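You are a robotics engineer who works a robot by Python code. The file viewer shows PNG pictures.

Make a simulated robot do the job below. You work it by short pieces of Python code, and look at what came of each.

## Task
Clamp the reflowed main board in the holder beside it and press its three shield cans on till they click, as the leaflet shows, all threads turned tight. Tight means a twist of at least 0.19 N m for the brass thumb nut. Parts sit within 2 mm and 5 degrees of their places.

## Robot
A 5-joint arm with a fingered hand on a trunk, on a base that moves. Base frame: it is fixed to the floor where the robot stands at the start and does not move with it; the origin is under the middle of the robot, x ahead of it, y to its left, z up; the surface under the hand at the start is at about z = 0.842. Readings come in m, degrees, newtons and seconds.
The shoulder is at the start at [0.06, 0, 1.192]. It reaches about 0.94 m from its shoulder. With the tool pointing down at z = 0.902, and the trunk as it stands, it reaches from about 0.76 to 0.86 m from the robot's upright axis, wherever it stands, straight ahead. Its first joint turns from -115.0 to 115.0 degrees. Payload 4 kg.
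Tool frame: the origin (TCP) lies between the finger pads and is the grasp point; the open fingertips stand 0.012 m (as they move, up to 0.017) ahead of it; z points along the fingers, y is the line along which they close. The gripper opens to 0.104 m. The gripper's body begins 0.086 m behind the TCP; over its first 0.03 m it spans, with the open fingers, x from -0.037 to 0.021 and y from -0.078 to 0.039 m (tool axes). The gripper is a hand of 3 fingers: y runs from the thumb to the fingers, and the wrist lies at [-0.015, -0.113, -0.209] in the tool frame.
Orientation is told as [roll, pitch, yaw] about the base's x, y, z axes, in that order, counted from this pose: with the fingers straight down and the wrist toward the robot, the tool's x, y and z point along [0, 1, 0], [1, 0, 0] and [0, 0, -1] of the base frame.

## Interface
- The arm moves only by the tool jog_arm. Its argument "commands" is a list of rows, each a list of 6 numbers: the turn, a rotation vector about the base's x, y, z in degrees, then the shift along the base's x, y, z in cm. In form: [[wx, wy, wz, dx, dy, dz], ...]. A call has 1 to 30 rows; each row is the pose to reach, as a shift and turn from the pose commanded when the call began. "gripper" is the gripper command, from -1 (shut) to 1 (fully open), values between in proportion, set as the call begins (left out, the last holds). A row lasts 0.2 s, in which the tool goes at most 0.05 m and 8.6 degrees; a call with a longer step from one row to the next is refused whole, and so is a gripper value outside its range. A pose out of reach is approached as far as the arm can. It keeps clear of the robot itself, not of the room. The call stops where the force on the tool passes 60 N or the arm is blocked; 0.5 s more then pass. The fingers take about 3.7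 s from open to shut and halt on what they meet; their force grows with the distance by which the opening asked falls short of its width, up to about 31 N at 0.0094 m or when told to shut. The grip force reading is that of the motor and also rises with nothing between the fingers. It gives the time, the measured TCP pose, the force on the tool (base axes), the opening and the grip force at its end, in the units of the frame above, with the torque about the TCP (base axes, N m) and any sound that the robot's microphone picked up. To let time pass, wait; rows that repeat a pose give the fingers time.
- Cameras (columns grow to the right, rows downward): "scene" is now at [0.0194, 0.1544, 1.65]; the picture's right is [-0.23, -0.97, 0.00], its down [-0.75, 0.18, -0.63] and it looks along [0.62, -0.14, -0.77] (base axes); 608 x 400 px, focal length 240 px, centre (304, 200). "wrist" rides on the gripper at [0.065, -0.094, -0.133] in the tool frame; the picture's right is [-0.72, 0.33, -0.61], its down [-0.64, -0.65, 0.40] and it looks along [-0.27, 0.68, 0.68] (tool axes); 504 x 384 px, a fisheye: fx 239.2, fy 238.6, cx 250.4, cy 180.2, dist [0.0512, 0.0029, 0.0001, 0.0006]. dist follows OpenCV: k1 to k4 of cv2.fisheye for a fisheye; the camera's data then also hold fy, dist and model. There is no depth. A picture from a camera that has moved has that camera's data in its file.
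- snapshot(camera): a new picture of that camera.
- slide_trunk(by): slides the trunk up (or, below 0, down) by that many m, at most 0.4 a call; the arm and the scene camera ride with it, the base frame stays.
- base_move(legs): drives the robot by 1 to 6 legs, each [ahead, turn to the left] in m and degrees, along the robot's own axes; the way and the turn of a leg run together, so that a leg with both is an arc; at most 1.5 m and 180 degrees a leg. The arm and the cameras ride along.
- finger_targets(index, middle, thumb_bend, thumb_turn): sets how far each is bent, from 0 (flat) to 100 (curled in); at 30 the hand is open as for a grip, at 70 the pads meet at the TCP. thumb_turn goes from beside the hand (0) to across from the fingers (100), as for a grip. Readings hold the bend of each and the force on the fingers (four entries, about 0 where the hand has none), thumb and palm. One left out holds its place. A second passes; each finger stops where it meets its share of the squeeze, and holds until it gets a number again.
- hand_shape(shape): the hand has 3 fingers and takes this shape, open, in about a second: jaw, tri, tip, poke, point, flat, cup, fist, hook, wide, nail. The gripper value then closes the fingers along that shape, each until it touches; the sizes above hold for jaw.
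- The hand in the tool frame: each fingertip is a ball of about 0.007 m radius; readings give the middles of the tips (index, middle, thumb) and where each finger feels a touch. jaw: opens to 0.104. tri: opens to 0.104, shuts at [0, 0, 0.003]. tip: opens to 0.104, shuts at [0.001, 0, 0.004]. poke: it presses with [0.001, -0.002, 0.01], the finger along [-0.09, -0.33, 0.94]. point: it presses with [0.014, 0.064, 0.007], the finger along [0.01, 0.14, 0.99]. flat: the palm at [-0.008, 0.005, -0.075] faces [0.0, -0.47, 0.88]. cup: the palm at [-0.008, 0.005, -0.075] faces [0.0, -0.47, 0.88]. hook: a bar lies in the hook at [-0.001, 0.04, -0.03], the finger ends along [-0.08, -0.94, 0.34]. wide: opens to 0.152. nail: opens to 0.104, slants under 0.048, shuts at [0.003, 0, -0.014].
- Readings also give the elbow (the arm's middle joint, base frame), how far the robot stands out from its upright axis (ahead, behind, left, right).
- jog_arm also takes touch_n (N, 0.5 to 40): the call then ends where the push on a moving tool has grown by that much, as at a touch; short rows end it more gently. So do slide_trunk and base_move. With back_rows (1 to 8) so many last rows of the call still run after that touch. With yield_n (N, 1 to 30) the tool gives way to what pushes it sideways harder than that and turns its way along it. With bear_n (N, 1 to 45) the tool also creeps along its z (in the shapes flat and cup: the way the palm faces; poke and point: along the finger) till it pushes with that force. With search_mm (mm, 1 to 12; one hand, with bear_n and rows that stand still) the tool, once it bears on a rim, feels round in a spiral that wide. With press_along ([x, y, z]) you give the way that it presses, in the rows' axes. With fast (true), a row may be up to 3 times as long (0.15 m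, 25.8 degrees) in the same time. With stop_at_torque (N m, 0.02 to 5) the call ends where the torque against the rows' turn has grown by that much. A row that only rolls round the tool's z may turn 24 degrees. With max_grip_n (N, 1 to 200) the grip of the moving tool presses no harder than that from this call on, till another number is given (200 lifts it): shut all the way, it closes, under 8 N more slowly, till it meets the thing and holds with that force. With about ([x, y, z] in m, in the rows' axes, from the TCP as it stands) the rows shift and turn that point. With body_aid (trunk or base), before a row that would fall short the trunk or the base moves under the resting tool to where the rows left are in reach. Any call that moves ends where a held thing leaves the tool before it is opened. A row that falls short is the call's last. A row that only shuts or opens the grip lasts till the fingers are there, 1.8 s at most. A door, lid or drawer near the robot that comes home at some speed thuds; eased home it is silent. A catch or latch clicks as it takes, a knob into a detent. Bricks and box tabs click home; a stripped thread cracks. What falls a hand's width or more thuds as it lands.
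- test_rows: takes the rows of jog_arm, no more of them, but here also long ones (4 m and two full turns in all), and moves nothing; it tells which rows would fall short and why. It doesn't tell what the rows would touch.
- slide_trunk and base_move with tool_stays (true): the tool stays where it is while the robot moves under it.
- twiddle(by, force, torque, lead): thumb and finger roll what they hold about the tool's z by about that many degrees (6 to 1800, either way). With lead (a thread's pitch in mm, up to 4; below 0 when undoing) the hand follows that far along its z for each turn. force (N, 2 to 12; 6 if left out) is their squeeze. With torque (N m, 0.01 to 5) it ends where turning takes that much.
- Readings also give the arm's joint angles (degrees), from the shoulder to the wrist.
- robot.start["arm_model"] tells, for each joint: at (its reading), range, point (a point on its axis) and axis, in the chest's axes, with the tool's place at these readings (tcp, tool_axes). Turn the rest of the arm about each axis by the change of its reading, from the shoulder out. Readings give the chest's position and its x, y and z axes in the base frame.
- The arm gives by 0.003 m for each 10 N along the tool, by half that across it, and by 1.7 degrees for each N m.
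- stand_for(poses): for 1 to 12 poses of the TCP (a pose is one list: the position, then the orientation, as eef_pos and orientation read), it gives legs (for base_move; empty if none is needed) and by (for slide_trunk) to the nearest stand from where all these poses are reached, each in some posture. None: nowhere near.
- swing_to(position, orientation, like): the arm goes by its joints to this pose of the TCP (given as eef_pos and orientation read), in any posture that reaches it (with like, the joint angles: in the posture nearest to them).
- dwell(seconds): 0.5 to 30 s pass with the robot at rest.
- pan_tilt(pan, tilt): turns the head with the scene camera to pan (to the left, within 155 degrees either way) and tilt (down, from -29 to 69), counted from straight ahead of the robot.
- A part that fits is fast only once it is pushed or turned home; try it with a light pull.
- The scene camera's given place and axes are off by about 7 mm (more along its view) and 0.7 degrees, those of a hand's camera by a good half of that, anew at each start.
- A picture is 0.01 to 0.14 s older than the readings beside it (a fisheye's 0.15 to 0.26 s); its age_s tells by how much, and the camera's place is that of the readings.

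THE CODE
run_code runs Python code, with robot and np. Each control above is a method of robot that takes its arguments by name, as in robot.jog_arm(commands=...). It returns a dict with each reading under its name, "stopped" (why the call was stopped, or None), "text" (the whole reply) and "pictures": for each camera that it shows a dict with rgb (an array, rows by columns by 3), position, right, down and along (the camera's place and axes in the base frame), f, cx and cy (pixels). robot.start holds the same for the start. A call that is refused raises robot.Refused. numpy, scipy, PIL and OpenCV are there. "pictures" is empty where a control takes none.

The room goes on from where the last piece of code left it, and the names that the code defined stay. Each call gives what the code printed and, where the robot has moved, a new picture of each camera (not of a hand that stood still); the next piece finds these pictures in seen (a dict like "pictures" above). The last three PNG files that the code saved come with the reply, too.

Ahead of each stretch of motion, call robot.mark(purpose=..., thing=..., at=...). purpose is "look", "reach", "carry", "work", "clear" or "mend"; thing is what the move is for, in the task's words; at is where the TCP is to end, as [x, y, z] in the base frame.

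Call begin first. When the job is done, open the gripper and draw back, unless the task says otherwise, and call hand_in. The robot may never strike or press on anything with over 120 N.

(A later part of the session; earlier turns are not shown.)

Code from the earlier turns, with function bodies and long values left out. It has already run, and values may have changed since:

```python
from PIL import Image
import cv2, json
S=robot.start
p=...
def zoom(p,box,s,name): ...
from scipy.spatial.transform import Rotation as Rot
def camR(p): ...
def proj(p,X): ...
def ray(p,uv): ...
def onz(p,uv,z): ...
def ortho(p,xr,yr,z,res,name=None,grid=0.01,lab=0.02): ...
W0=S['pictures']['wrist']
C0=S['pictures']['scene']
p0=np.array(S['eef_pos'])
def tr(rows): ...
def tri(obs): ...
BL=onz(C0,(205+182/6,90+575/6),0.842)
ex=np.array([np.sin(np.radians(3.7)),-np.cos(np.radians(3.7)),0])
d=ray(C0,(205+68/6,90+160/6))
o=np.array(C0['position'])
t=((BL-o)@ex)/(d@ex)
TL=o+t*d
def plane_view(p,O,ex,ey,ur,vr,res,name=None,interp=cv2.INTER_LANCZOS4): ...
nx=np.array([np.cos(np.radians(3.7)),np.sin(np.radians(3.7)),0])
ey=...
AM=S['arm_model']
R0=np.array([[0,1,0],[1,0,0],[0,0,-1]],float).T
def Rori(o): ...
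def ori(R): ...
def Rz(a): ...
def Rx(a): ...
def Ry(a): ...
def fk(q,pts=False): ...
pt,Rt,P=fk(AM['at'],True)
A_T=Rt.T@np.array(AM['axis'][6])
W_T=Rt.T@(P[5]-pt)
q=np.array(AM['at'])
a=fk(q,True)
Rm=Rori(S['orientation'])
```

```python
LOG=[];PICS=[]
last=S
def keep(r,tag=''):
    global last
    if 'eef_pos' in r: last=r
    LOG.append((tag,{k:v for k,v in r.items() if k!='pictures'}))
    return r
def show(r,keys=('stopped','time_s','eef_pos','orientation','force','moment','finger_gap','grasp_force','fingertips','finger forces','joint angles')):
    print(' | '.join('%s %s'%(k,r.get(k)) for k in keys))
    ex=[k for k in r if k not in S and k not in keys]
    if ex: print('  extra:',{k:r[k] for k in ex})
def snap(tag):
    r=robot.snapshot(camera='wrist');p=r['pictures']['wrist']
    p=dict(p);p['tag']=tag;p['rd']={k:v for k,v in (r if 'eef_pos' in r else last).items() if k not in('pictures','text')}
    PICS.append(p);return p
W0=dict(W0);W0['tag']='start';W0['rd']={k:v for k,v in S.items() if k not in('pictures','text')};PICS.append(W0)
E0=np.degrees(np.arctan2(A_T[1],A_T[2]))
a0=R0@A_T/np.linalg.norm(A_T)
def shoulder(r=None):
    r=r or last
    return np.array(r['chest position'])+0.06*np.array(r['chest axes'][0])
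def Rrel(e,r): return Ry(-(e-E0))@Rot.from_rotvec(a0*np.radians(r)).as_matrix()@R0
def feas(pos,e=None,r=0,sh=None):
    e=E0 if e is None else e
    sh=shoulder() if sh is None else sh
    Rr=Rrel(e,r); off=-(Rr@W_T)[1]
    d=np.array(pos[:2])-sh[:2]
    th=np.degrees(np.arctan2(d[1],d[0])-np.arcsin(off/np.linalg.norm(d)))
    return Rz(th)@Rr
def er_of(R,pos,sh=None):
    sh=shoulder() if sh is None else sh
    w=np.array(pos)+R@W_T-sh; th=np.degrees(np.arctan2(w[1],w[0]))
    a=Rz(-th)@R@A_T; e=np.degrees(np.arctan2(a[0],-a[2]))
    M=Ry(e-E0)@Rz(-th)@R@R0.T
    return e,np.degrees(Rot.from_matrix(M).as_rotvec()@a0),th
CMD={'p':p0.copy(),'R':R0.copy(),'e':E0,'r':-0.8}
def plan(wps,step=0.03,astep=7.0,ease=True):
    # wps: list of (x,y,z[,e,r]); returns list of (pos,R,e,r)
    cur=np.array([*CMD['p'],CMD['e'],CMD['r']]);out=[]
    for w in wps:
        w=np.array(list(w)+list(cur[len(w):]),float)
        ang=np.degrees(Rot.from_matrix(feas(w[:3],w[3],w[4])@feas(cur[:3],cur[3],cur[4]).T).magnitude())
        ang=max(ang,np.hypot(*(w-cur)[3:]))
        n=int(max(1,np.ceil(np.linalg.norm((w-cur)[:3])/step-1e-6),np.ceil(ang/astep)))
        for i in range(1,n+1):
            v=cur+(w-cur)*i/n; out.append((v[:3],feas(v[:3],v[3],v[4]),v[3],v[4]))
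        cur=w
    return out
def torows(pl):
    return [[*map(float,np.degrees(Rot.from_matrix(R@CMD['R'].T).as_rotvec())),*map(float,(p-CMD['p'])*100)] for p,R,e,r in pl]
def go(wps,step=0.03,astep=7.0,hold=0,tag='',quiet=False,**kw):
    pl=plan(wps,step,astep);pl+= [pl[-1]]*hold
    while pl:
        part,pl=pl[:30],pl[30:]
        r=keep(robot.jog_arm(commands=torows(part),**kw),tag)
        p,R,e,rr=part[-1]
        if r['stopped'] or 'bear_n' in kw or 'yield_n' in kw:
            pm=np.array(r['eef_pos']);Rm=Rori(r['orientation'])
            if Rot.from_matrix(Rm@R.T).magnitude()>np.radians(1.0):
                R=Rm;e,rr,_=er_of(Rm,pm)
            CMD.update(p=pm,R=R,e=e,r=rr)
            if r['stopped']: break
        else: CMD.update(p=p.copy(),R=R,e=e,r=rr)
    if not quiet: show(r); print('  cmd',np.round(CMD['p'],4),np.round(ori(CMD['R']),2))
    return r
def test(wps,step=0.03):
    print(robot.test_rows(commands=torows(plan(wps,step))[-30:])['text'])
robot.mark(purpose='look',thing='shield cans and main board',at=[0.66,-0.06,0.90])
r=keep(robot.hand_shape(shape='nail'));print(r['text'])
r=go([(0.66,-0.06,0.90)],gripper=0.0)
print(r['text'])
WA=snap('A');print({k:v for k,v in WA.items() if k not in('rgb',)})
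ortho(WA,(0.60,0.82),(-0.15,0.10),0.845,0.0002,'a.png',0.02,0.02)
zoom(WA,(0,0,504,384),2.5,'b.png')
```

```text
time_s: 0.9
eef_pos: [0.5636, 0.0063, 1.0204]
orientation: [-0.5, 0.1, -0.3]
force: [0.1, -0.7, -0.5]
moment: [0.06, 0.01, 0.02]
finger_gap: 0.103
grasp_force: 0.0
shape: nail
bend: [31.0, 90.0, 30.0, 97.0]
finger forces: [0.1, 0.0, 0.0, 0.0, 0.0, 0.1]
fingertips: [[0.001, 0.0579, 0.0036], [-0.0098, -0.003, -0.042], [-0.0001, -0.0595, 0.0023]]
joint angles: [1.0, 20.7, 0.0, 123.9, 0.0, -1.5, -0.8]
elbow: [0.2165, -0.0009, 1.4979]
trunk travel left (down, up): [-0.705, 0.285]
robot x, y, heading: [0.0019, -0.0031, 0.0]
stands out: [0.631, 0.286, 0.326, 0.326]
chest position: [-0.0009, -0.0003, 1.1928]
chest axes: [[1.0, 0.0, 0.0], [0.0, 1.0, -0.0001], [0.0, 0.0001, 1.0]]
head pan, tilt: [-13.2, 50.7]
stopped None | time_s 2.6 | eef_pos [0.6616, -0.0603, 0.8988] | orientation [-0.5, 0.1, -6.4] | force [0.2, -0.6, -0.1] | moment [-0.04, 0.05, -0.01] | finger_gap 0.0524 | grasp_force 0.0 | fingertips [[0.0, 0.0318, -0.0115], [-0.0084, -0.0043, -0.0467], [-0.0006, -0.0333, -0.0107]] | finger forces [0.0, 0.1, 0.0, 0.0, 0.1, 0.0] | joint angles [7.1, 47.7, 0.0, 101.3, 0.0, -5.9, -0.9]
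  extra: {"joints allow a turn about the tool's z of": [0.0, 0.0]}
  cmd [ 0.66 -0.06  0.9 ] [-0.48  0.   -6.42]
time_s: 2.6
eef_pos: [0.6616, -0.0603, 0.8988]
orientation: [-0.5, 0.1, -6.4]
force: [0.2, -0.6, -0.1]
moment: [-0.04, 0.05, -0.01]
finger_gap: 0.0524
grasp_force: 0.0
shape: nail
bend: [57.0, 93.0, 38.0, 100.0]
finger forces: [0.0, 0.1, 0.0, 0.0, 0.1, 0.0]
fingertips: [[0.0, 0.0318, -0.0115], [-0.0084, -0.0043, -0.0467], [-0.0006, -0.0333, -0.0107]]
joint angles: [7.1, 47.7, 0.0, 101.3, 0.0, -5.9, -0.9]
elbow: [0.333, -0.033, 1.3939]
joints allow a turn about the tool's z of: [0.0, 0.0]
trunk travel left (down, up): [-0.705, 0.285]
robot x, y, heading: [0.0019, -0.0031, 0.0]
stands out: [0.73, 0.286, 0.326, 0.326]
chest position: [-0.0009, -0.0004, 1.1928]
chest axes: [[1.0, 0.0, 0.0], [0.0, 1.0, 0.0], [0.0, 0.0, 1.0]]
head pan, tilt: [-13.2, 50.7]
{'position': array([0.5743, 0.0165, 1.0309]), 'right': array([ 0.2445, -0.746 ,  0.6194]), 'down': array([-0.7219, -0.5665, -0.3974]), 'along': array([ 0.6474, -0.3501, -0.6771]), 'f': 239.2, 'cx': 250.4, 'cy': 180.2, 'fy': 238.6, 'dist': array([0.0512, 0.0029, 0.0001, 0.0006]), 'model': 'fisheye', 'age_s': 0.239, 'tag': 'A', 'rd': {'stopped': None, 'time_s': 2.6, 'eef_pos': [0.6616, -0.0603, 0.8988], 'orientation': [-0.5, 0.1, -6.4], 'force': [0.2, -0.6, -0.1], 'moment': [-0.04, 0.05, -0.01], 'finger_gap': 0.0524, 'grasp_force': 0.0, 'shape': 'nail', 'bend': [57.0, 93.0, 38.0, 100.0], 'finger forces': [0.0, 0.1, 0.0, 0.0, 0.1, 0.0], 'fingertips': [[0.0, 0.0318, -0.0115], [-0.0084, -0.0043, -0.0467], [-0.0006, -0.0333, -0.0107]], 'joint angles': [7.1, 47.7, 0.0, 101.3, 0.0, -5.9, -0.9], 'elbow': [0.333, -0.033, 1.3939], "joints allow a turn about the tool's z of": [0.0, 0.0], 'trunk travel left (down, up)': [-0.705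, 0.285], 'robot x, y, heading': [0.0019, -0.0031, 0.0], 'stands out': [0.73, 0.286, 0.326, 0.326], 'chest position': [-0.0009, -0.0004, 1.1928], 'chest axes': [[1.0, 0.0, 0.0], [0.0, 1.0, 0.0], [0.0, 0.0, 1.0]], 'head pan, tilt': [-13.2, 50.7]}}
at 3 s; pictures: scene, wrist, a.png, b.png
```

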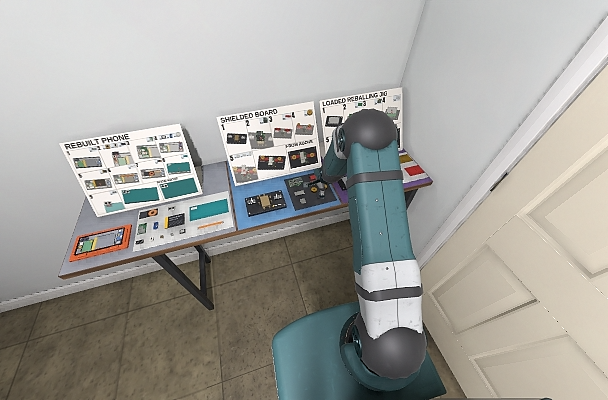

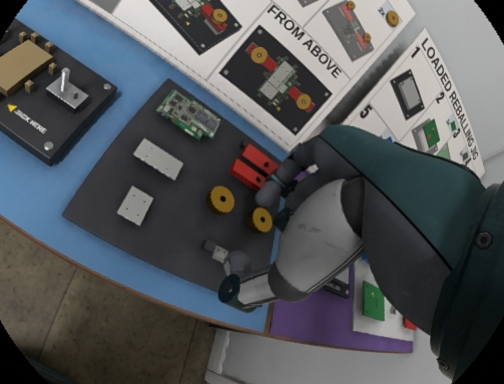

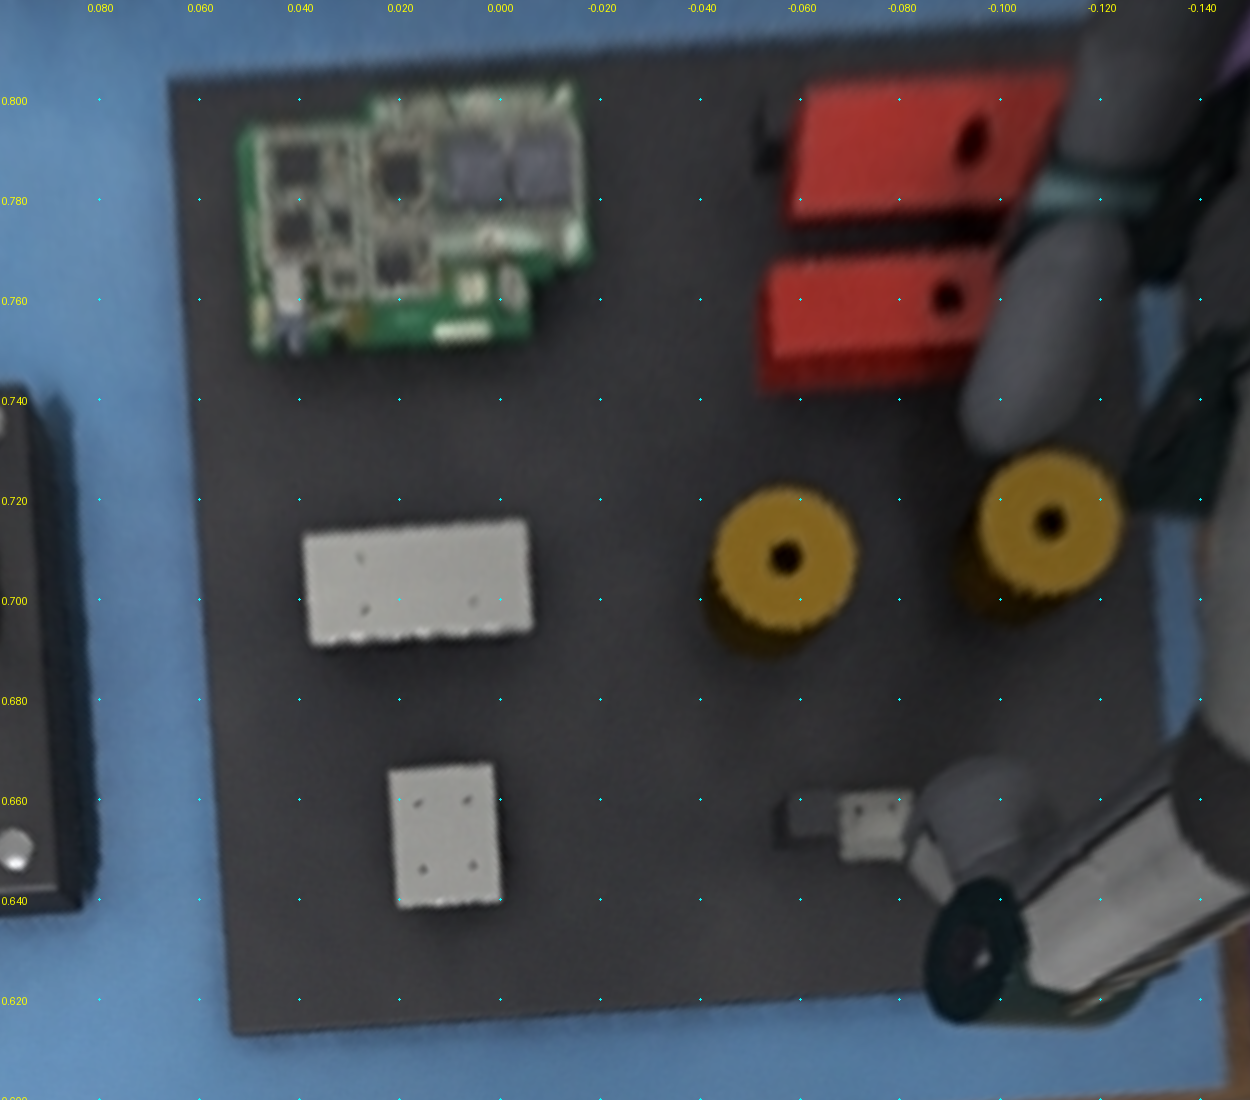

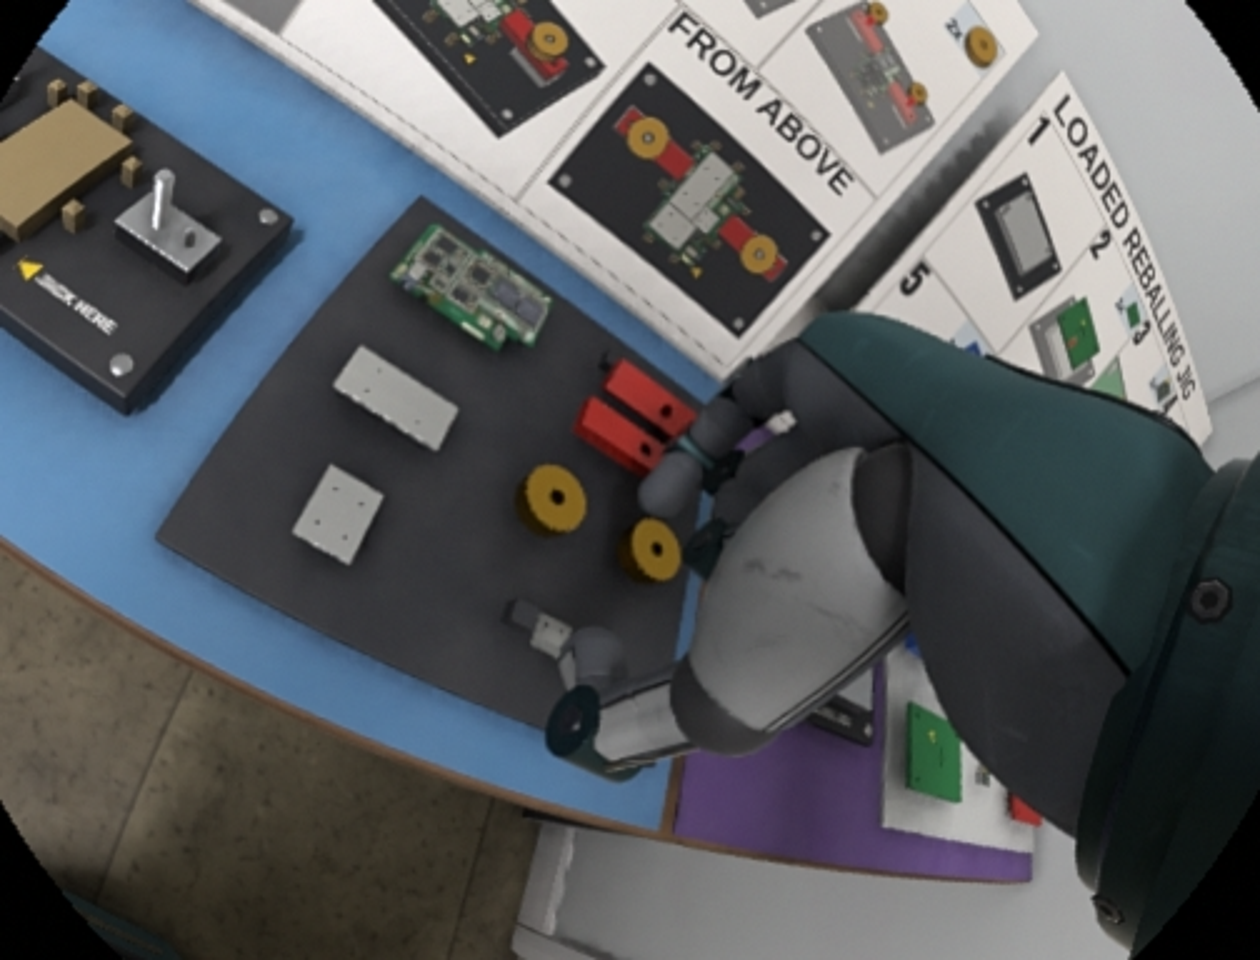

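```python
def gam(im,g=0.55):
    a=np.asarray(im).astype(float)/255; return Image.fromarray((255*a**g).astype(np.uint8))
def zoomg(p,box,s,g=0.6):
    im=Image.fromarray(p['rgb']).crop(box); im=im.resize((int(im.width*s),int(im.height*s)),Image.LANCZOS); return gam(im,g)
def hcat(ims,name=None):
    W=sum(i.width for i in ims);H=max(i.height for i in ims);o=Image.new('RGB',(W,H));x=0
    for i in ims:o.paste(i,(x,0));x+=i.width
    if name:o.save(name)
    return o
def vcat(ims,name=None):
    W=max(i.width for i in ims);H=sum(i.height for i in ims);o=Image.new('RGB',(W,H));x=0
    for i in ims:o.paste(i,(0,x));x+=i.height
    if name:o.save(name)
    return o
hcat([zoomg(WA,(220,130,300,210),8),zoomg(WA,(190,225,270,305),8)],'a.png')
hcat([zoomg(W0,(230,165,290,225),10),zoomg(W0,(205,210,265,270),10)],'b.png')
ey=nx*np.sin(np.radians(25))+np.array([0,0,np.cos(np.radians(25))])
plane_view(WA,BL,ex,ey,(0.12,0.42),(0.0,0.14),0.0002,'c.png')
print(p['dist'] if 'dist' in p else '')
Rm=Rori(WA['rd']['orientation']);print(Rm.T@(WA['position']-WA['rd']['eef_pos']))
a=fk(WA['rd']['joint angles']);print(a[0]+WA['rd']['chest position'],ori(a[1]))
```

```text
[0.0512 0.0029 0.0001 0.0006]
[ 0.06543628 -0.09554717 -0.13250952]
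[ 0.65999135 -0.06066601  0.89933182] [-0.53437818  0.09838859 -6.381936  ]
at 3 s; pictures: a.png, b.png, c.png
```

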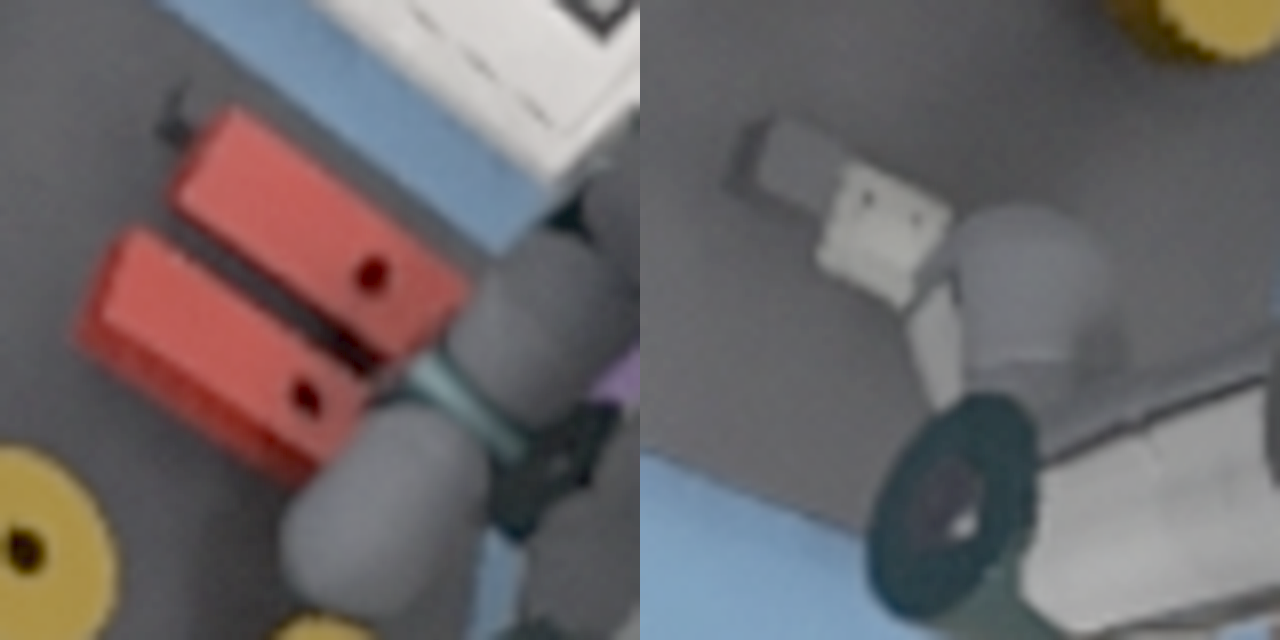

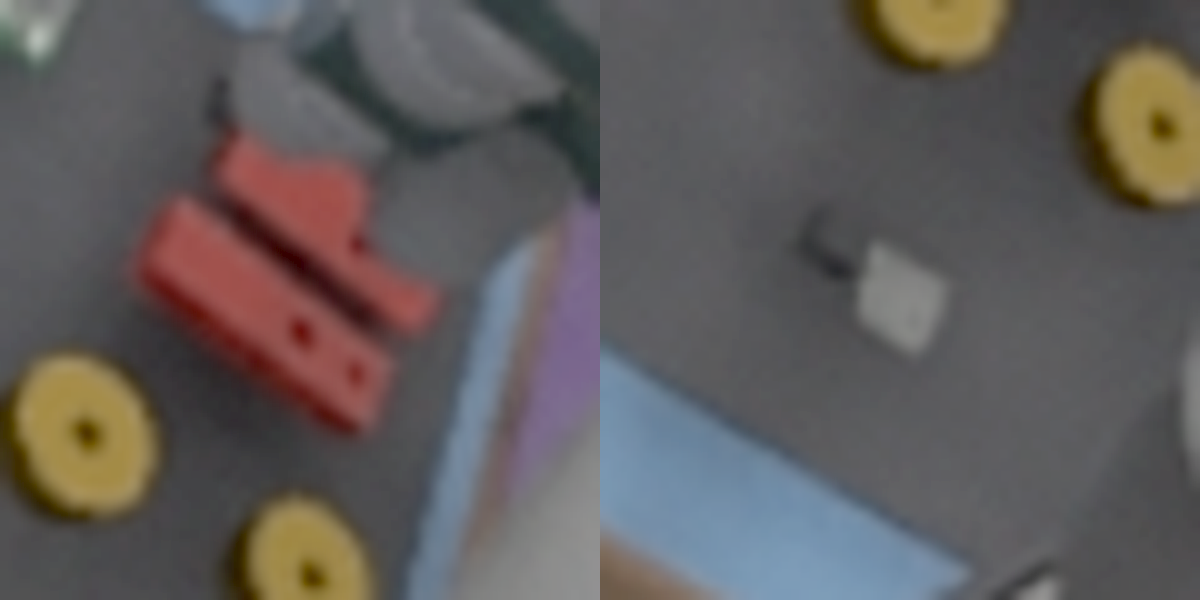

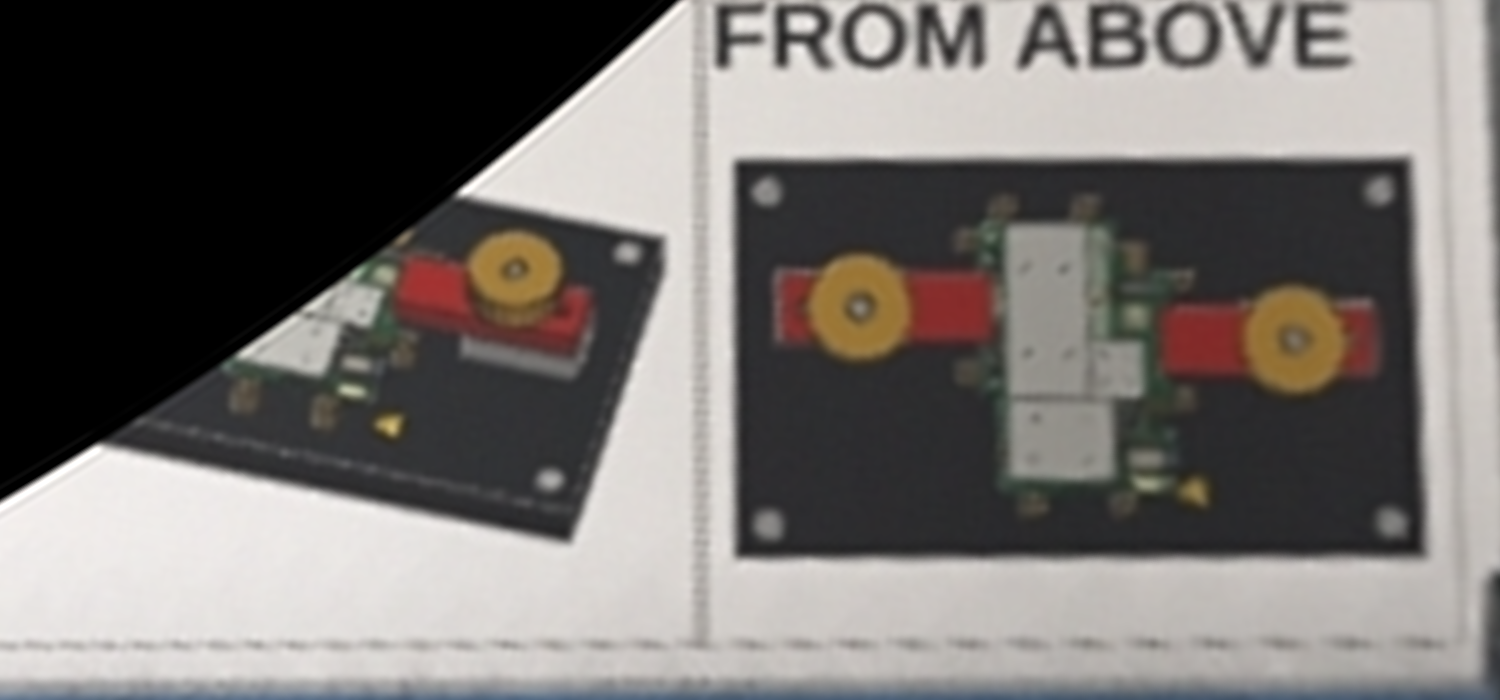

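```python
def o2uv(p,px,py,xr1,yr1,res,z): return proj(p,np.array([xr1-py*res,yr1-px*res,z]))
def patch(p,c,z,hx,hy,res=0.0003,yaw=0):
    xs=np.arange(hx,-hx,-res);ys=np.arange(hy,-hy,-res)
    X=np.stack([*np.meshgrid(xs,ys,indexing='ij'),np.zeros((len(xs),len(ys)))],-1)@Rz(yaw).T+np.array([c[0],c[1],z])
    uv=(proj(p,X)-0.5).astype(np.float32)
    return cv2.remap(p['rgb'].astype(np.float32),uv[...,0],uv[...,1],cv2.INTER_CUBIC)
def match(pa,uv,pb,z,hx,hy=None,srch=0.008,res=0.0003,blur=0,it=2):
    hy=hy or hx
    for _ in range(it):
        c=onz(pa,uv,z)
        A=patch(pa,c,z,hx,hy,res)
        if blur: A=cv2.GaussianBlur(A,(0,0),blur)
        n=int(srch/res);B=patch(pb,c,z,hx+n*res,hy+n*res,res)
        m=cv2.matchTemplate(B,A,cv2.TM_CCOEFF_NORMED);i,j=np.unravel_index(m.argmax(),m.shape)
        i=min(max(i,1),m.shape[0]-2);j=min(max(j,1),m.shape[1]-2)
        di=(m[i-1,j]-m[i+1,j])/(2*(m[i-1,j]-2*m[i,j]+m[i+1,j]));dj=(m[i,j-1]-m[i,j+1])/(2*(m[i,j-1]-2*m[i,j]+m[i,j+1]))
        ub=proj(pb,c+np.array([-(i+di-n)*res,-(j+dj-n)*res,0]))
        X,rs=tri([(pa,uv),(pb,ub)]);z=X[2]
    return ub,X,rs,m.max()
F={'board':((410,215),0.02,0.03),'bigcan':((418,582),0.014,0.027),'medcan':((445,836),0.018,0.014),'smallcan':((875,825),0.009,0.008),'nut1':((786,557),0.016,0.016),'nut2':((1050,522),0.013,0.013),'matNL':((231,1036),0.012,0.012),'matFL':((166,78),0.008,0.008),'clamp1hole':((948,298),0.005,0.005),'screw':((16,850),0.006,0.006)}
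for k,(px,hx,hy) in F.items():
    uv=o2uv(WA,*px,0.82,0.10,0.0002,0.845)
    ub,X,rs,sc=match(WA,uv,W0,0.848,hx,hy,blur=2)
    print(k,np.round(X,4),rs,round(float(sc),2))
for p in (W0,WA):
    a=fk(p['rd']['joint angles']);print(a[1].T@(p['position']-a[0]-p['rd']['chest position']), (camR(p)@a[1]).round(4))
```

```text
board [0.7824 0.0181 0.8399] [array([-0.1,  0.1]), array([ 0.1, -0. ])] 0.87
bigcan [0.7058 0.0165 0.8425] [array([ 0.2, -0.5]), array([-0.1,  0.3])] 0.98
medcan [0.6524 0.0115 0.8471] [array([-0.1, -0.7]), array([0. , 0.4])] 0.99
smallcan [ 0.6534 -0.0729  0.8486] [array([-0.3, -0.1]), array([0.1, 0.1])] 0.93
nut1 [ 0.7001 -0.0514  0.8573] [array([-0.7, -0.8]), array([0.3, 0.5])] 0.97
nut2 [ 0.6911 -0.088   0.8775] [array([ 0.1, -0.1]), array([-0.1,  0. ])] 0.95
matNL [0.6147 0.0557 0.8372] [array([-0.1, -0.5]), array([0. , 0.3])] 0.99
matFL [0.8195 0.0703 0.8323] [array([-0.3,  0.2]), array([ 0.2, -0.1])] 0.99
clamp1hole [ 0.722  -0.0661  0.8847] [array([-0.3, -1.5]), array([0.1, 0.9])] 0.9
screw [0.6494 0.0959 0.8478] [array([ 0.2, -0.7]), array([-0.1,  0.4])] 0.96
[ 0.0667958  -0.09345155 -0.13176482] [[-0.7191  0.3252 -0.6141]
 [-0.6411 -0.6513  0.406 ]
 [-0.2679  0.6856  0.6768]]
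[ 0.06593112 -0.09396191 -0.13203005] [[-0.7199  0.3248 -0.6133]
 [-0.6395 -0.6538  0.4045]
 [-0.2696  0.6834  0.6784]]
at 3 s; pictures: none, as the robot has not moved
```

```python
robot.mark(purpose='look',thing='main board and holder',at=[0.72,0.125,0.915])
r=go([(0.765,-0.10,0.895)])
WB=snap('B')
r=go([(0.745,0.02,0.915),(0.72,0.125,0.915)])
WC=snap('C')
gam(ortho(WB,(0.60,0.82),(-0.15,0.10),0.845,0.0002,None,0.02,0.02),0.7).save('a.png')
gam(ortho(WC,(0.61,0.77),(0.06,0.28),0.858,0.00016,None,0.02,0.02),0.7).save('b.png')
zoom(WB,(0,0,504,384),2.5,'c.png')
```

```text
stopped None | time_s 3.9 | eef_pos [0.7656, -0.1015, 0.8943] | orientation [-0.6, 0.3, -8.6] | force [-0.1, 0.1, 0.4] | moment [0.03, 0.03, 0.0] | finger_gap 0.0515 | grasp_force 0.1 | fingertips [[-0.0009, 0.033, -0.0106], [-0.0084, -0.0043, -0.0467], [0.0002, -0.0339, -0.0115]] | finger forces [0.1, 0.1, 0.1, 0.0, 0.0, 0.1] | joint angles [9.4, 61.7, 0.0, 71.4, 0.0, 10.2, -1.0]
  extra: {"joints allow a turn about the tool's z of": [0.0, 0.0]}
  cmd [ 0.765 -0.1    0.895] [-0.48  0.   -8.57]
stopped None | time_s 6.2 | eef_pos [0.721, 0.125, 0.9154] | orientation [-0.5, 0.1, 10.1] | force [-0.7, 0.2, 0.5] | moment [0.03, 0.01, -0.02] | finger_gap 0.0515 | grasp_force 0.1 | fingertips [[-0.0009, 0.033, -0.0106], [-0.0084, -0.0043, -0.0467], [0.0002, -0.0339, -0.0115]] | finger forces [0.0, 0.0, 0.0, 0.0, 0.0, 0.0] | joint angles [-9.5, 53.5, 0.0, 84.8, 0.0, 4.6, -0.8]
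  extra: {"joints allow a turn about the tool's z of": [0.0, 0.0]}
  cmd [0.72  0.125 0.915] [-0.48  0.   10.13]
at 6 s; pictures: scene, wrist, a.png, b.png, c.png
```

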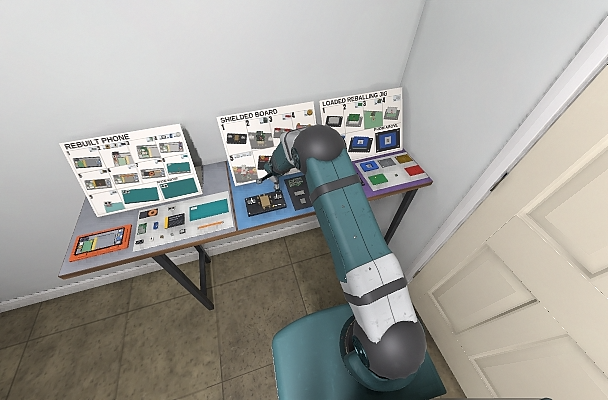

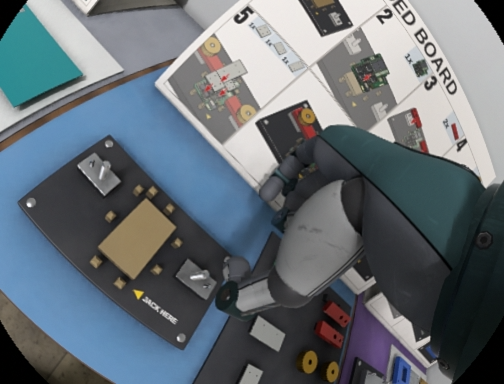

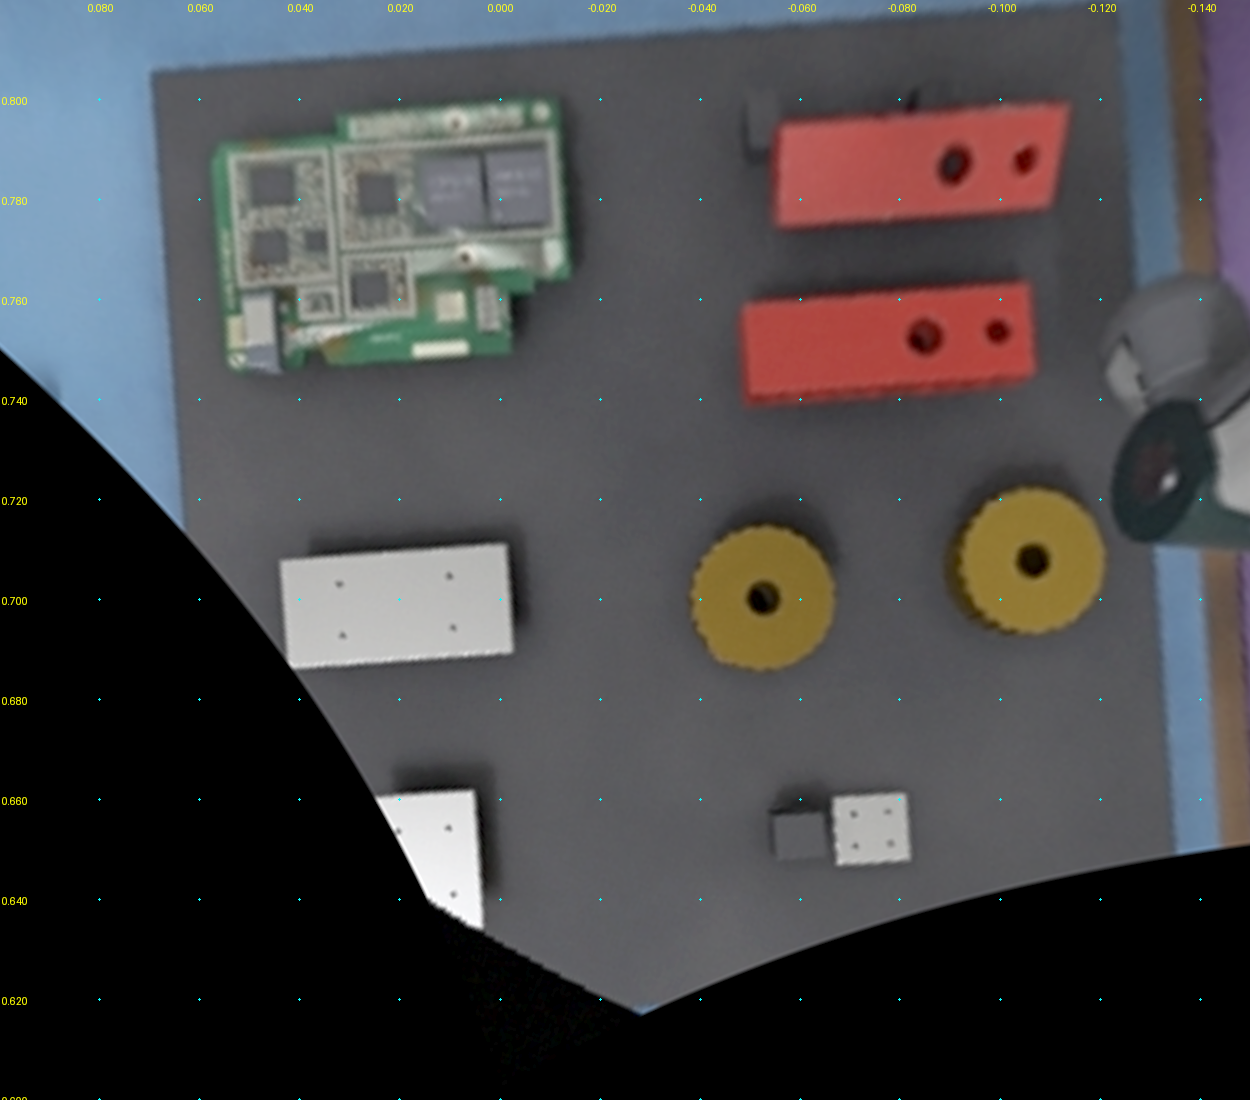

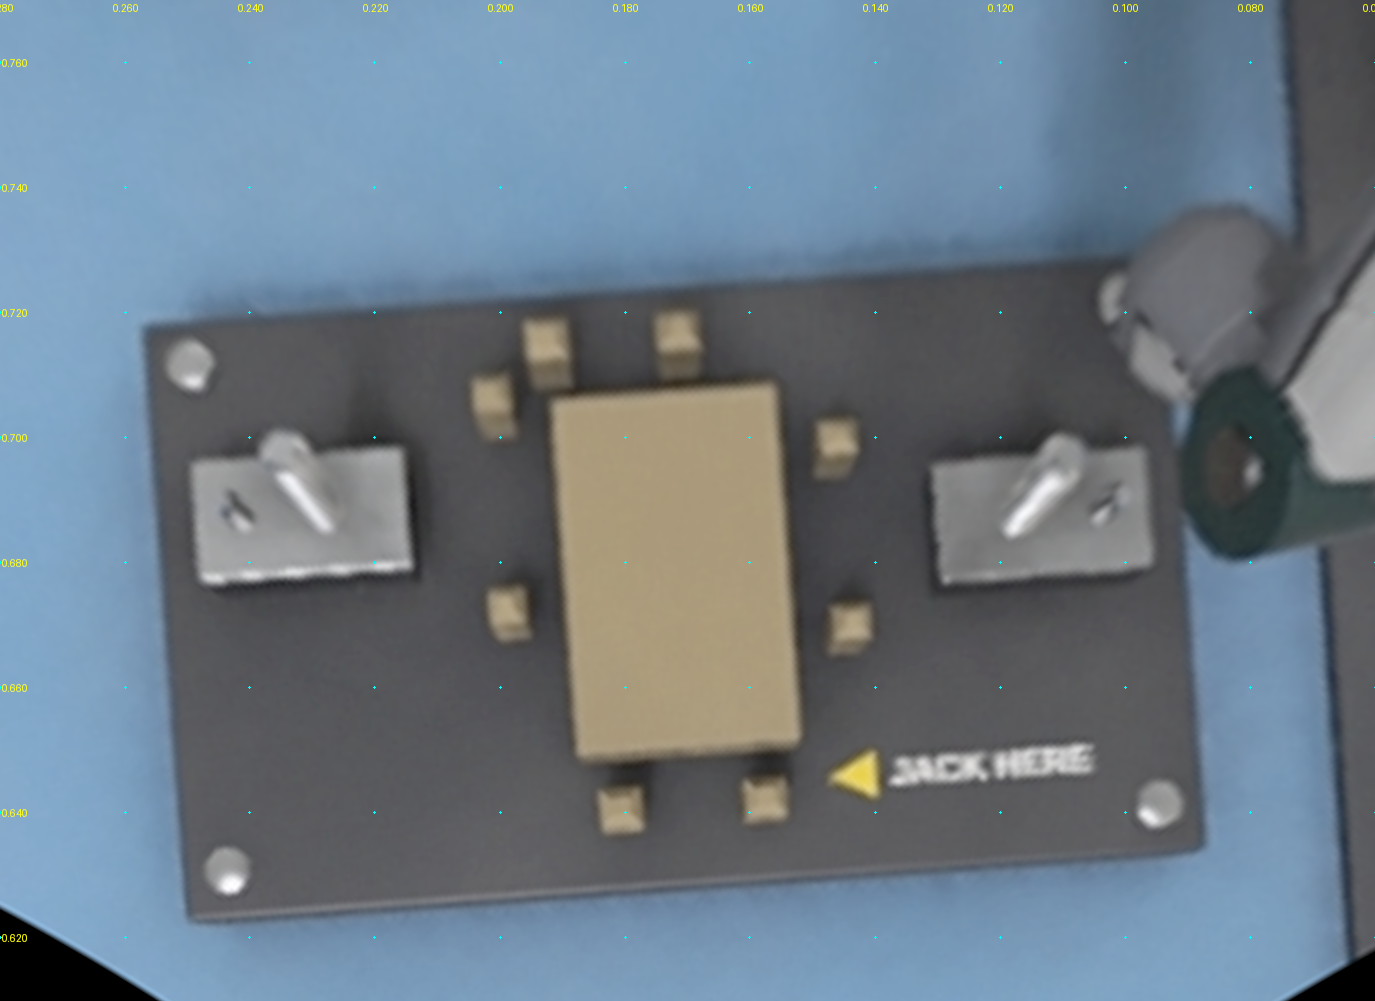

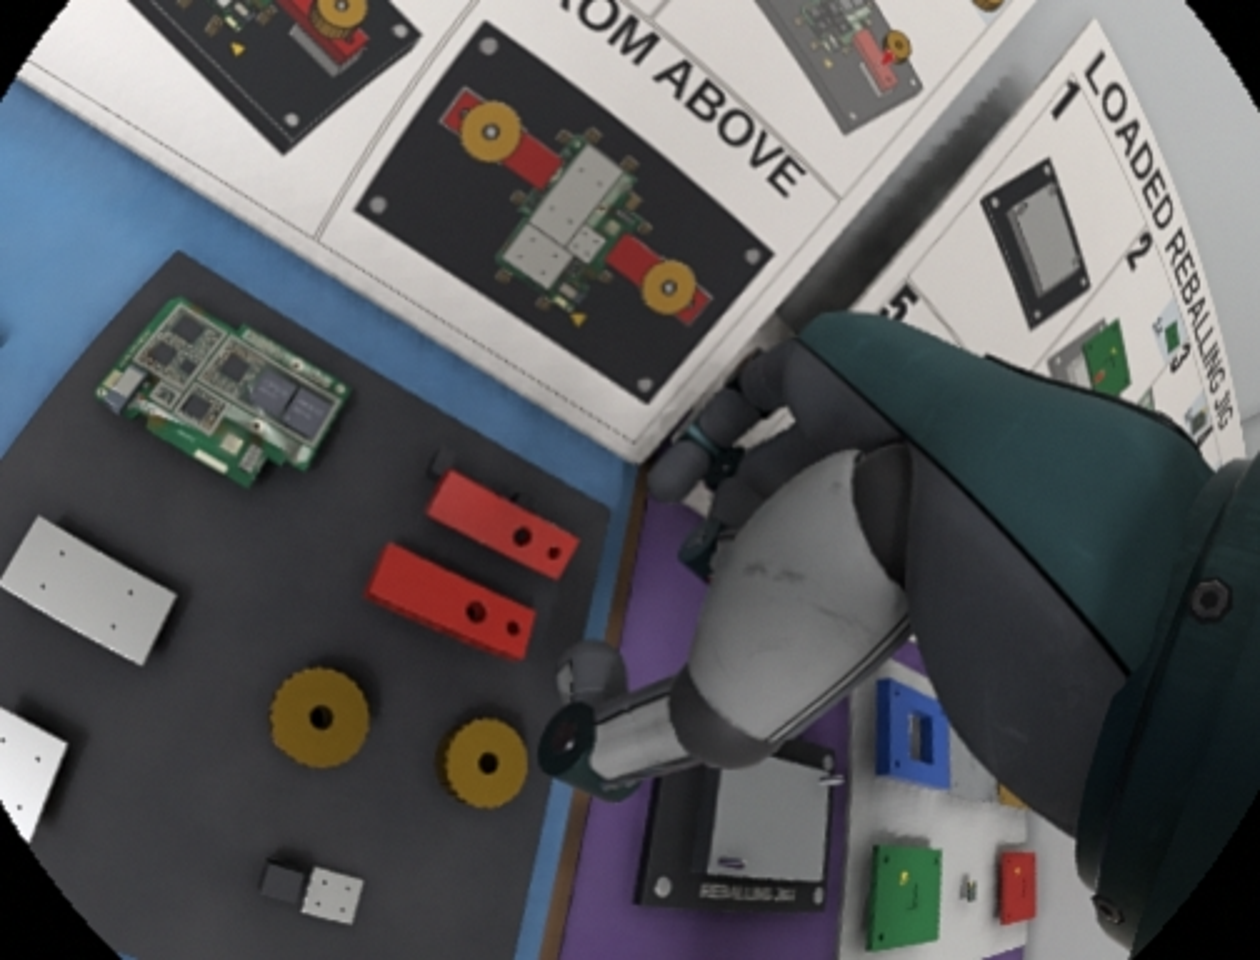

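```python
from scipy.optimize import least_squares
for p in PICS:
    a=fk(p['rd']['joint angles']);Rm=Rori(p['rd']['orientation'])
    print(p['tag'],(a[1].T@(p['position']-a[0]-p['rd']['chest position'])).round(4),(Rm.T@(p['position']-p['rd']['eef_pos'])).round(4))
RCT=Rot.from_matrix([camR(p)@fk(p['rd']['joint angles'])[1] for p in PICS]+[camR(p)@Rori(p['rd']['orientation']) for p in PICS]).mean().as_matrix()
print(RCT)
TR={}
def track(name,pa,uv,others,z,hx,hy=None,srch=0.008,fixz=False):
    obs=[(pa,np.array(uv))];ss=[]
    for pb in others:
        ub,X,rs,sc=match(pa,uv,pb,z,hx,hy,srch=srch,it=1)
        obs.append((pb,ub));ss.append(round(float(sc),2))
    X,rs=tri(obs);TR[name]=obs
    print(name,X.round(4),[tuple(map(float,r)) for r in rs],ss)
oB=lambda px,py:o2uv(WB,px,py,0.82,0.10,0.0002,0.845)
oA=lambda px,py:o2uv(WA,px,py,0.82,0.10,0.0002,0.845)
oC=lambda px,py:o2uv(WC,px,py,0.77,0.28,0.00016,0.858)
track('board',WB,oB(390,230),[WA,W0],0.852,0.028,0.038)
track('bigcan',WB,oB(396,606),[WA,W0,WC],0.852,0.014,0.024)
track('medcan',WA,oA(445,836),[W0],0.852,0.018,0.014)
track('medcanFR',WB,oB(475,791),[WA,W0],0.852,0.01,0.008)
track('small',WB,oB(871,828),[WA,W0],0.846,0.009,0.009)
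track('nut1',WB,oB(763,597),[WA,W0,WC],0.858,0.014,0.014)
track('nut2',WB,oB(1033,560),[WA,W0],0.858,0.013,0.013)
track('matFL',WB,oB(151,72),[WA,W0],0.842,0.008,0.008)
track('matNL',WA,oA(231,1036),[W0],0.842,0.012,0.012)
track('c1h',WB,oB(925,336),[WA,W0],0.858,0.005,0.005,srch=0.004)
track('c2h',WB,oB(955,164),[WA],0.852,0.006,0.006)
track('scrNR',WC,oC(1159,804),[WA,W0],0.855,0.008,0.008)
track('scrNL',WC,oC(227,870),[W0],0.855,0.008,0.008)
track('tri',WC,oC(860,775),[WA,W0],0.855,0.006,0.006)
track('text',WC,oC(995,765),[WA,W0],0.855,0.006,0.02)
track('bedFR',WC,oC(777,383),[WA,W0],0.863,0.005,0.005)
track('bedFL',WC,oC(552,400),[WA,W0],0.863,0.004,0.004,srch=0.004)
track('bed',WC,oC(675,568),[W0],0.863,0.032,0.021)
```

```text
start [ 0.0668 -0.0935 -0.1318] [ 0.066  -0.0941 -0.1316]
A [ 0.0659 -0.094  -0.132 ] [ 0.0654 -0.0955 -0.1325]
B [ 0.0665 -0.0938 -0.131 ] [ 0.0654 -0.0943 -0.1326]
C [ 0.0661 -0.0931 -0.1308] [ 0.0661 -0.0946 -0.1307]
[[-0.71914607  0.32563604 -0.6138323 ]
 [-0.64085156 -0.65228286  0.40476703]
 [-0.26858555  0.68446201  0.67777102]]
board [0.7698 0.019  0.8527] [(0.9, 1.1), (-1.1, -1.4), (0.3, 0.3)] [0.86, 0.79]
bigcan [0.6963 0.0179 0.8554] [(-0.7, 2.6), (-1.3, -0.7), (0.5, 0.8), (0.9, -2.1)] [0.96, 0.94, 0.97]
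medcan [0.6524 0.0115 0.847 ] [(-0.1, -0.7), (0.0, 0.4)] [0.97]
medcanFR [0.6628 0.0032 0.8541] [(0.7, 0.4), (-1.2, -1.0), (0.4, 0.4)] [0.99, 0.96]
small [ 0.6546 -0.0737  0.8465] [(-0.1, 0.0), (-0.3, -0.3), (0.2, 0.2)] [0.86, 0.89]
nut1 [ 0.6973 -0.0501  0.8611] [(-0.8, 2.6), (-0.7, -0.6), (0.3, 0.7), (0.7, -1.9)] [0.86, 0.8, 0.84]
nut2 [ 0.706  -0.1001  0.8587] [(-0.2, 0.1), (-0.3, -0.9), (0.2, 0.5)] [0.94, 0.86]
matFL [0.8063 0.0692 0.8434] [(0.9, 1.1), (-1.3, -1.3), (0.4, 0.3)] [0.99, 0.97]
matNL [0.6147 0.0557 0.8371] [(-0.1, -0.5), (0.0, 0.3)] [0.99]
c1h [ 0.7472 -0.0803  0.8593] [(0.3, 0.3), (-0.9, -1.3), (0.4, 0.7)] [0.91, 0.86]
c2h [ 0.7824 -0.089   0.8528] [(0.9, 0.8), (-0.6, -0.6)] [0.89]
scrNR [0.6438 0.0937 0.8568] [(2.0, -2.1), (-3.1, -0.0), (0.5, 1.2)] [0.77, 0.85]
scrNL [0.6306 0.242  0.8618] [(0.4, 0.2), (-0.2, -0.1)] [0.91]
tri [0.6489 0.1419 0.8554] [(2.1, -2.3), (-3.2, 0.3), (0.6, 1.1)] [0.98, 0.92]
text [0.6503 0.12   0.8557] [(1.9, -2.2), (-3.1, 0.2), (0.6, 1.1)] [0.97, 0.91]
bedFR [0.7092 0.1563 0.8619] [(1.7, -2.0), (-2.2, -0.0), (0.4, 1.2)] [0.99, 0.96]
bedFL [0.7073 0.1916 0.8612] [(2.2, -2.1), (-2.2, 0.1), (0.2, 1.2)] [0.91, 0.88]
bed [0.6757 0.1718 0.8694] [(0.7, 0.0), (-0.3, 0.0)] [0.97]
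at 6 s; pictures: none, as the robot has not moved
```

```python
CT=np.array([0.0660,-0.0940,-0.1316])   # given camera place in the tool frame (mean of readings)
def toolpose(p):
    g=p.get('raw',p); R=camR(g).T@RCT; return np.array(g['position'])-R@CT,R
CAL=np.zeros(6)
def cor(p,cal=None,d=None):
    cal=CAL if cal is None else cal
    g=p.get('raw',p);q=dict(p);q['raw']=g
    Rc=camR(g);R=Rc.T@RCT
    M=Rot.from_rotvec(np.radians(cal[:3])).as_matrix()@Rc
    q['position']=np.array(g['position'])+R@cal[3:6]/1000
    if d is not None:
        q['position']=q['position']+d[3:]/1000; M=M@Rot.from_rotvec(np.radians(d[:3])).as_matrix().T
    q['right'],q['down'],q['along']=M
    return q
def ba(names,sp=0.3,sr=0.05,prior=2.5):
    tags=sorted({p['tag'] for n in names for p,_ in TR[n]})
    PB={p['tag']:p for n in names for p,_ in TR[n]}
    def f(x):
        cs={t:cor(PB[t],x[:6],x[6+6*i:12+6*i]) for i,t in enumerate(tags)};res=[]
        for n in names:
            obs=[(cs[p['tag']],uv) for p,uv in TR[n]];X=triw(obs)
            for p,uv in obs: res+=list((proj(p,X)-uv)/0.2)
        d=x[6:].reshape(-1,6)
        return np.r_[res,x[:3]/0.6,x[3:6]/prior,d[:,:3].ravel()/sr,d[:,3:].ravel()/sp]
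    s=least_squares(f,np.zeros(6+6*len(tags)),loss='soft_l1')
    print('cal',s.x[:6].round(2),'sd',np.sqrt(np.diag(np.linalg.inv(s.jac.T@s.jac)))[:6].round(2),'cost',s.cost)
    D={t:s.x[6+6*i:12+6*i] for i,t in enumerate(tags)}
    for t in tags: print(t,D[t].round(2))
    for n in names:
        obs=[(cor(p,s.x[:6],D[p['tag']]),uv) for p,uv in TR[n]];X=triw(obs)
        print(n,X.round(4),[tuple(np.round(proj(p,X)-uv,1).tolist()) for p,uv in obs])
    return s.x[:6],D
def triw(obs):
    ds=[ray(p,uv) for p,uv in obs];w=np.ones(len(obs))
    for _ in range(2):
        A=np.zeros((3,3));b=np.zeros(3)
        for (p,uv),d,wi in zip(obs,ds,w):
            M=(np.eye(3)-np.outer(d,d))*wi;A+=M;b+=M@np.array(p['position'])
        X=np.linalg.solve(A,b);w=[1/np.sum((X-p['position'])**2) for p,_ in obs]
    return X
names=[n for n in TR if n not in('scrNL','scrNR','bed')]
c1,D1=ba(names,0.03,0.005)
c2,D2=ba(names,0.5,0.1)
```

```text
cal [ 0.6  -0.42  1.52 -1.46 10.32  0.42] sd [0.07 0.08 0.14 1.68 2.02 2.55] cost 115.62086718001633
A [ 0.   -0.    0.    0.01  0.05  0.03]
B [-0.    0.   -0.   -0.01 -0.02 -0.01]
C [ 0.    0.   -0.    0.    0.01 -0.01]
start [-0.    0.   -0.   -0.01 -0.02 -0.01]
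board [0.7766 0.0128 0.8511] [(0.4, 0.7), (-0.4, -1.1), (-0.1, 0.3)]
bigcan [0.705  0.0109 0.8544] [(0.2, 0.4), (0.5, -1.1), (0.6, 0.1), (-1.4, 0.6)]
medcan [0.6573 0.0049 0.8518] [(-0.0, -0.1), (0.0, 0.1)]
medcanFR [ 0.6703 -0.0039  0.854 ] [(0.1, 0.2), (-0.2, -0.3), (0.0, 0.2)]
small [ 0.6628 -0.0809  0.848 ] [(-0.5, -0.4), (0.7, 0.3), (-0.3, 0.1)]
nut1 [ 0.7066 -0.0568  0.8619] [(-0.0, 0.5), (1.0, -1.0), (0.3, 0.0), (-2.0, 0.3)]
nut2 [ 0.7145 -0.1069  0.8598] [(-0.3, -0.2), (0.5, -0.1), (-0.3, 0.6)]
matFL [0.8119 0.0626 0.8407] [(0.4, 0.7), (-0.5, -1.1), (0.2, 0.4)]
matNL [0.621  0.0476 0.8389] [(0.0, 0.1), (-0.0, -0.1)]
c1h [ 0.7554 -0.0866  0.8595] [(0.1, 0.1), (-0.1, -0.6), (-0.2, 0.7)]
c2h [ 0.7908 -0.0947  0.8527] [(0.2, 0.2), (-0.3, -0.3)]
tri [0.6578 0.1358 0.8485] [(0.6, -0.5), (-0.9, 0.3), (0.2, 0.4)]
text [0.6594 0.1134 0.8498] [(0.3, -0.4), (-0.7, 0.2), (0.5, 0.4)]
bedFR [0.7199 0.1513 0.8537] [(-0.4, 0.1), (0.3, -0.3), (0.3, 0.1)]
bedFL [0.7179 0.1879 0.8514] [(0.2, -0.0), (-0.0, 0.0), (-0.3, -0.0)]
cal [-0.09 -0.06  0.38 -7.08 -0.16  0.04] sd [0.23 0.21 0.31 4.42 2.   2.5 ] cost 17.462673172602823
A [ 0.02  0.03  0.4  -0.31  0.33  2.4 ]
B [ 0.03 -0.02 -0.03 -0.01 -0.03 -0.11]
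C [ 0.02 -0.03 -0.01  0.45  0.13 -0.27]
start [-0.09  0.02 -0.06 -0.06 -0.55 -0.15]
board [0.7671 0.0121 0.8555] [(0.0, 0.0), (-0.0, -0.0), (0.0, -0.0)]
bigcan [0.6963 0.0106 0.856 ] [(-0.1, 0.0), (0.1, -0.0), (0.1, 0.1), (-0.1, -0.0)]
medcan [0.6482 0.0047 0.8548] [(0.0, 0.0), (-0.0, -0.0)]
medcanFR [ 0.6617 -0.0044  0.856 ] [(0.0, 0.0), (-0.0, -0.0), (0.0, 0.1)]
small [ 0.654  -0.0808  0.8491] [(-0.1, -0.1), (0.1, 0.2), (-0.1, -0.3)]
nut1 [ 0.6978 -0.0574  0.8619] [(0.1, 0.0), (-0.1, -0.1), (-0.1, -0.0), (0.1, 0.1)]
nut2 [ 0.7048 -0.1063  0.862 ] [(-0.1, -0.0), (0.1, 0.0), (-0.1, 0.0)]
matFL [0.8031 0.062  0.8458] [(-0.0, -0.0), (-0.0, 0.1), (0.1, -0.0)]
matNL [0.6115 0.0474 0.8441] [(0.0, 0.0), (-0.0, -0.0)]
c1h [ 0.7448 -0.0861  0.8633] [(0.1, 0.1), (-0.2, -0.2), (0.2, 0.2)]
c2h [ 0.7786 -0.0932  0.8585] [(0.0, 0.0), (-0.0, -0.0)]
tri [0.6483 0.1346 0.856 ] [(0.0, -0.0), (-0.1, 0.0), (0.1, 0.0)]
text [0.65   0.1128 0.8561] [(0.0, -0.0), (-0.1, 0.0), (0.1, 0.1)]
bedFR [0.7077 0.1491 0.8636] [(-0.1, 0.0), (0.1, -0.1), (-0.0, -0.0)]
bedFL [0.7051 0.1839 0.8634] [(0.1, 0.0), (0.1, -0.0), (-0.3, -0.0)]
at 6 s; pictures: none, as the robot has not moved
```

```python
import os
print(os.listdir('.'))
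WC2=snap('C2');print(WC2['position'],WC['position'],WC2['rd']['time_s'],WC2['rd']['eef_pos'],WC2['rd']['joint angles'])
for n in('tri','bedFR','bigcan','nut1'):
    uv=[u for p,u in TR[n] if p['tag']=='C'][0]
    c=onz(WC,uv,0.856);A=patch(WC,c,0.856,0.008,0.008);B=patch(WC2,c,0.856,0.014,0.014)
    m=cv2.matchTemplate(B,A,cv2.TM_CCOEFF_NORMED);print(n,(np.array(np.unravel_index(m.argmax(),m.shape))-20)*0.3)
```

```text
['now.json', '.link', '.new', 'a.png', '.mark', 'c.png', '.shown', 'printed.txt', 'pics', 'b.png']
[0.6163 0.1746 1.0457] [0.6163 0.1746 1.0457] 6.2 [0.721, 0.125, 0.9154] [-9.5, 53.5, 0.0, 84.8, 0.0, 4.6, -0.8]
tri [0. 0.]
bedFR [0. 0.]
bigcan [0. 0.]
nut1 [0. 0.]
at 6 s; pictures: none, as the robot has not moved
```

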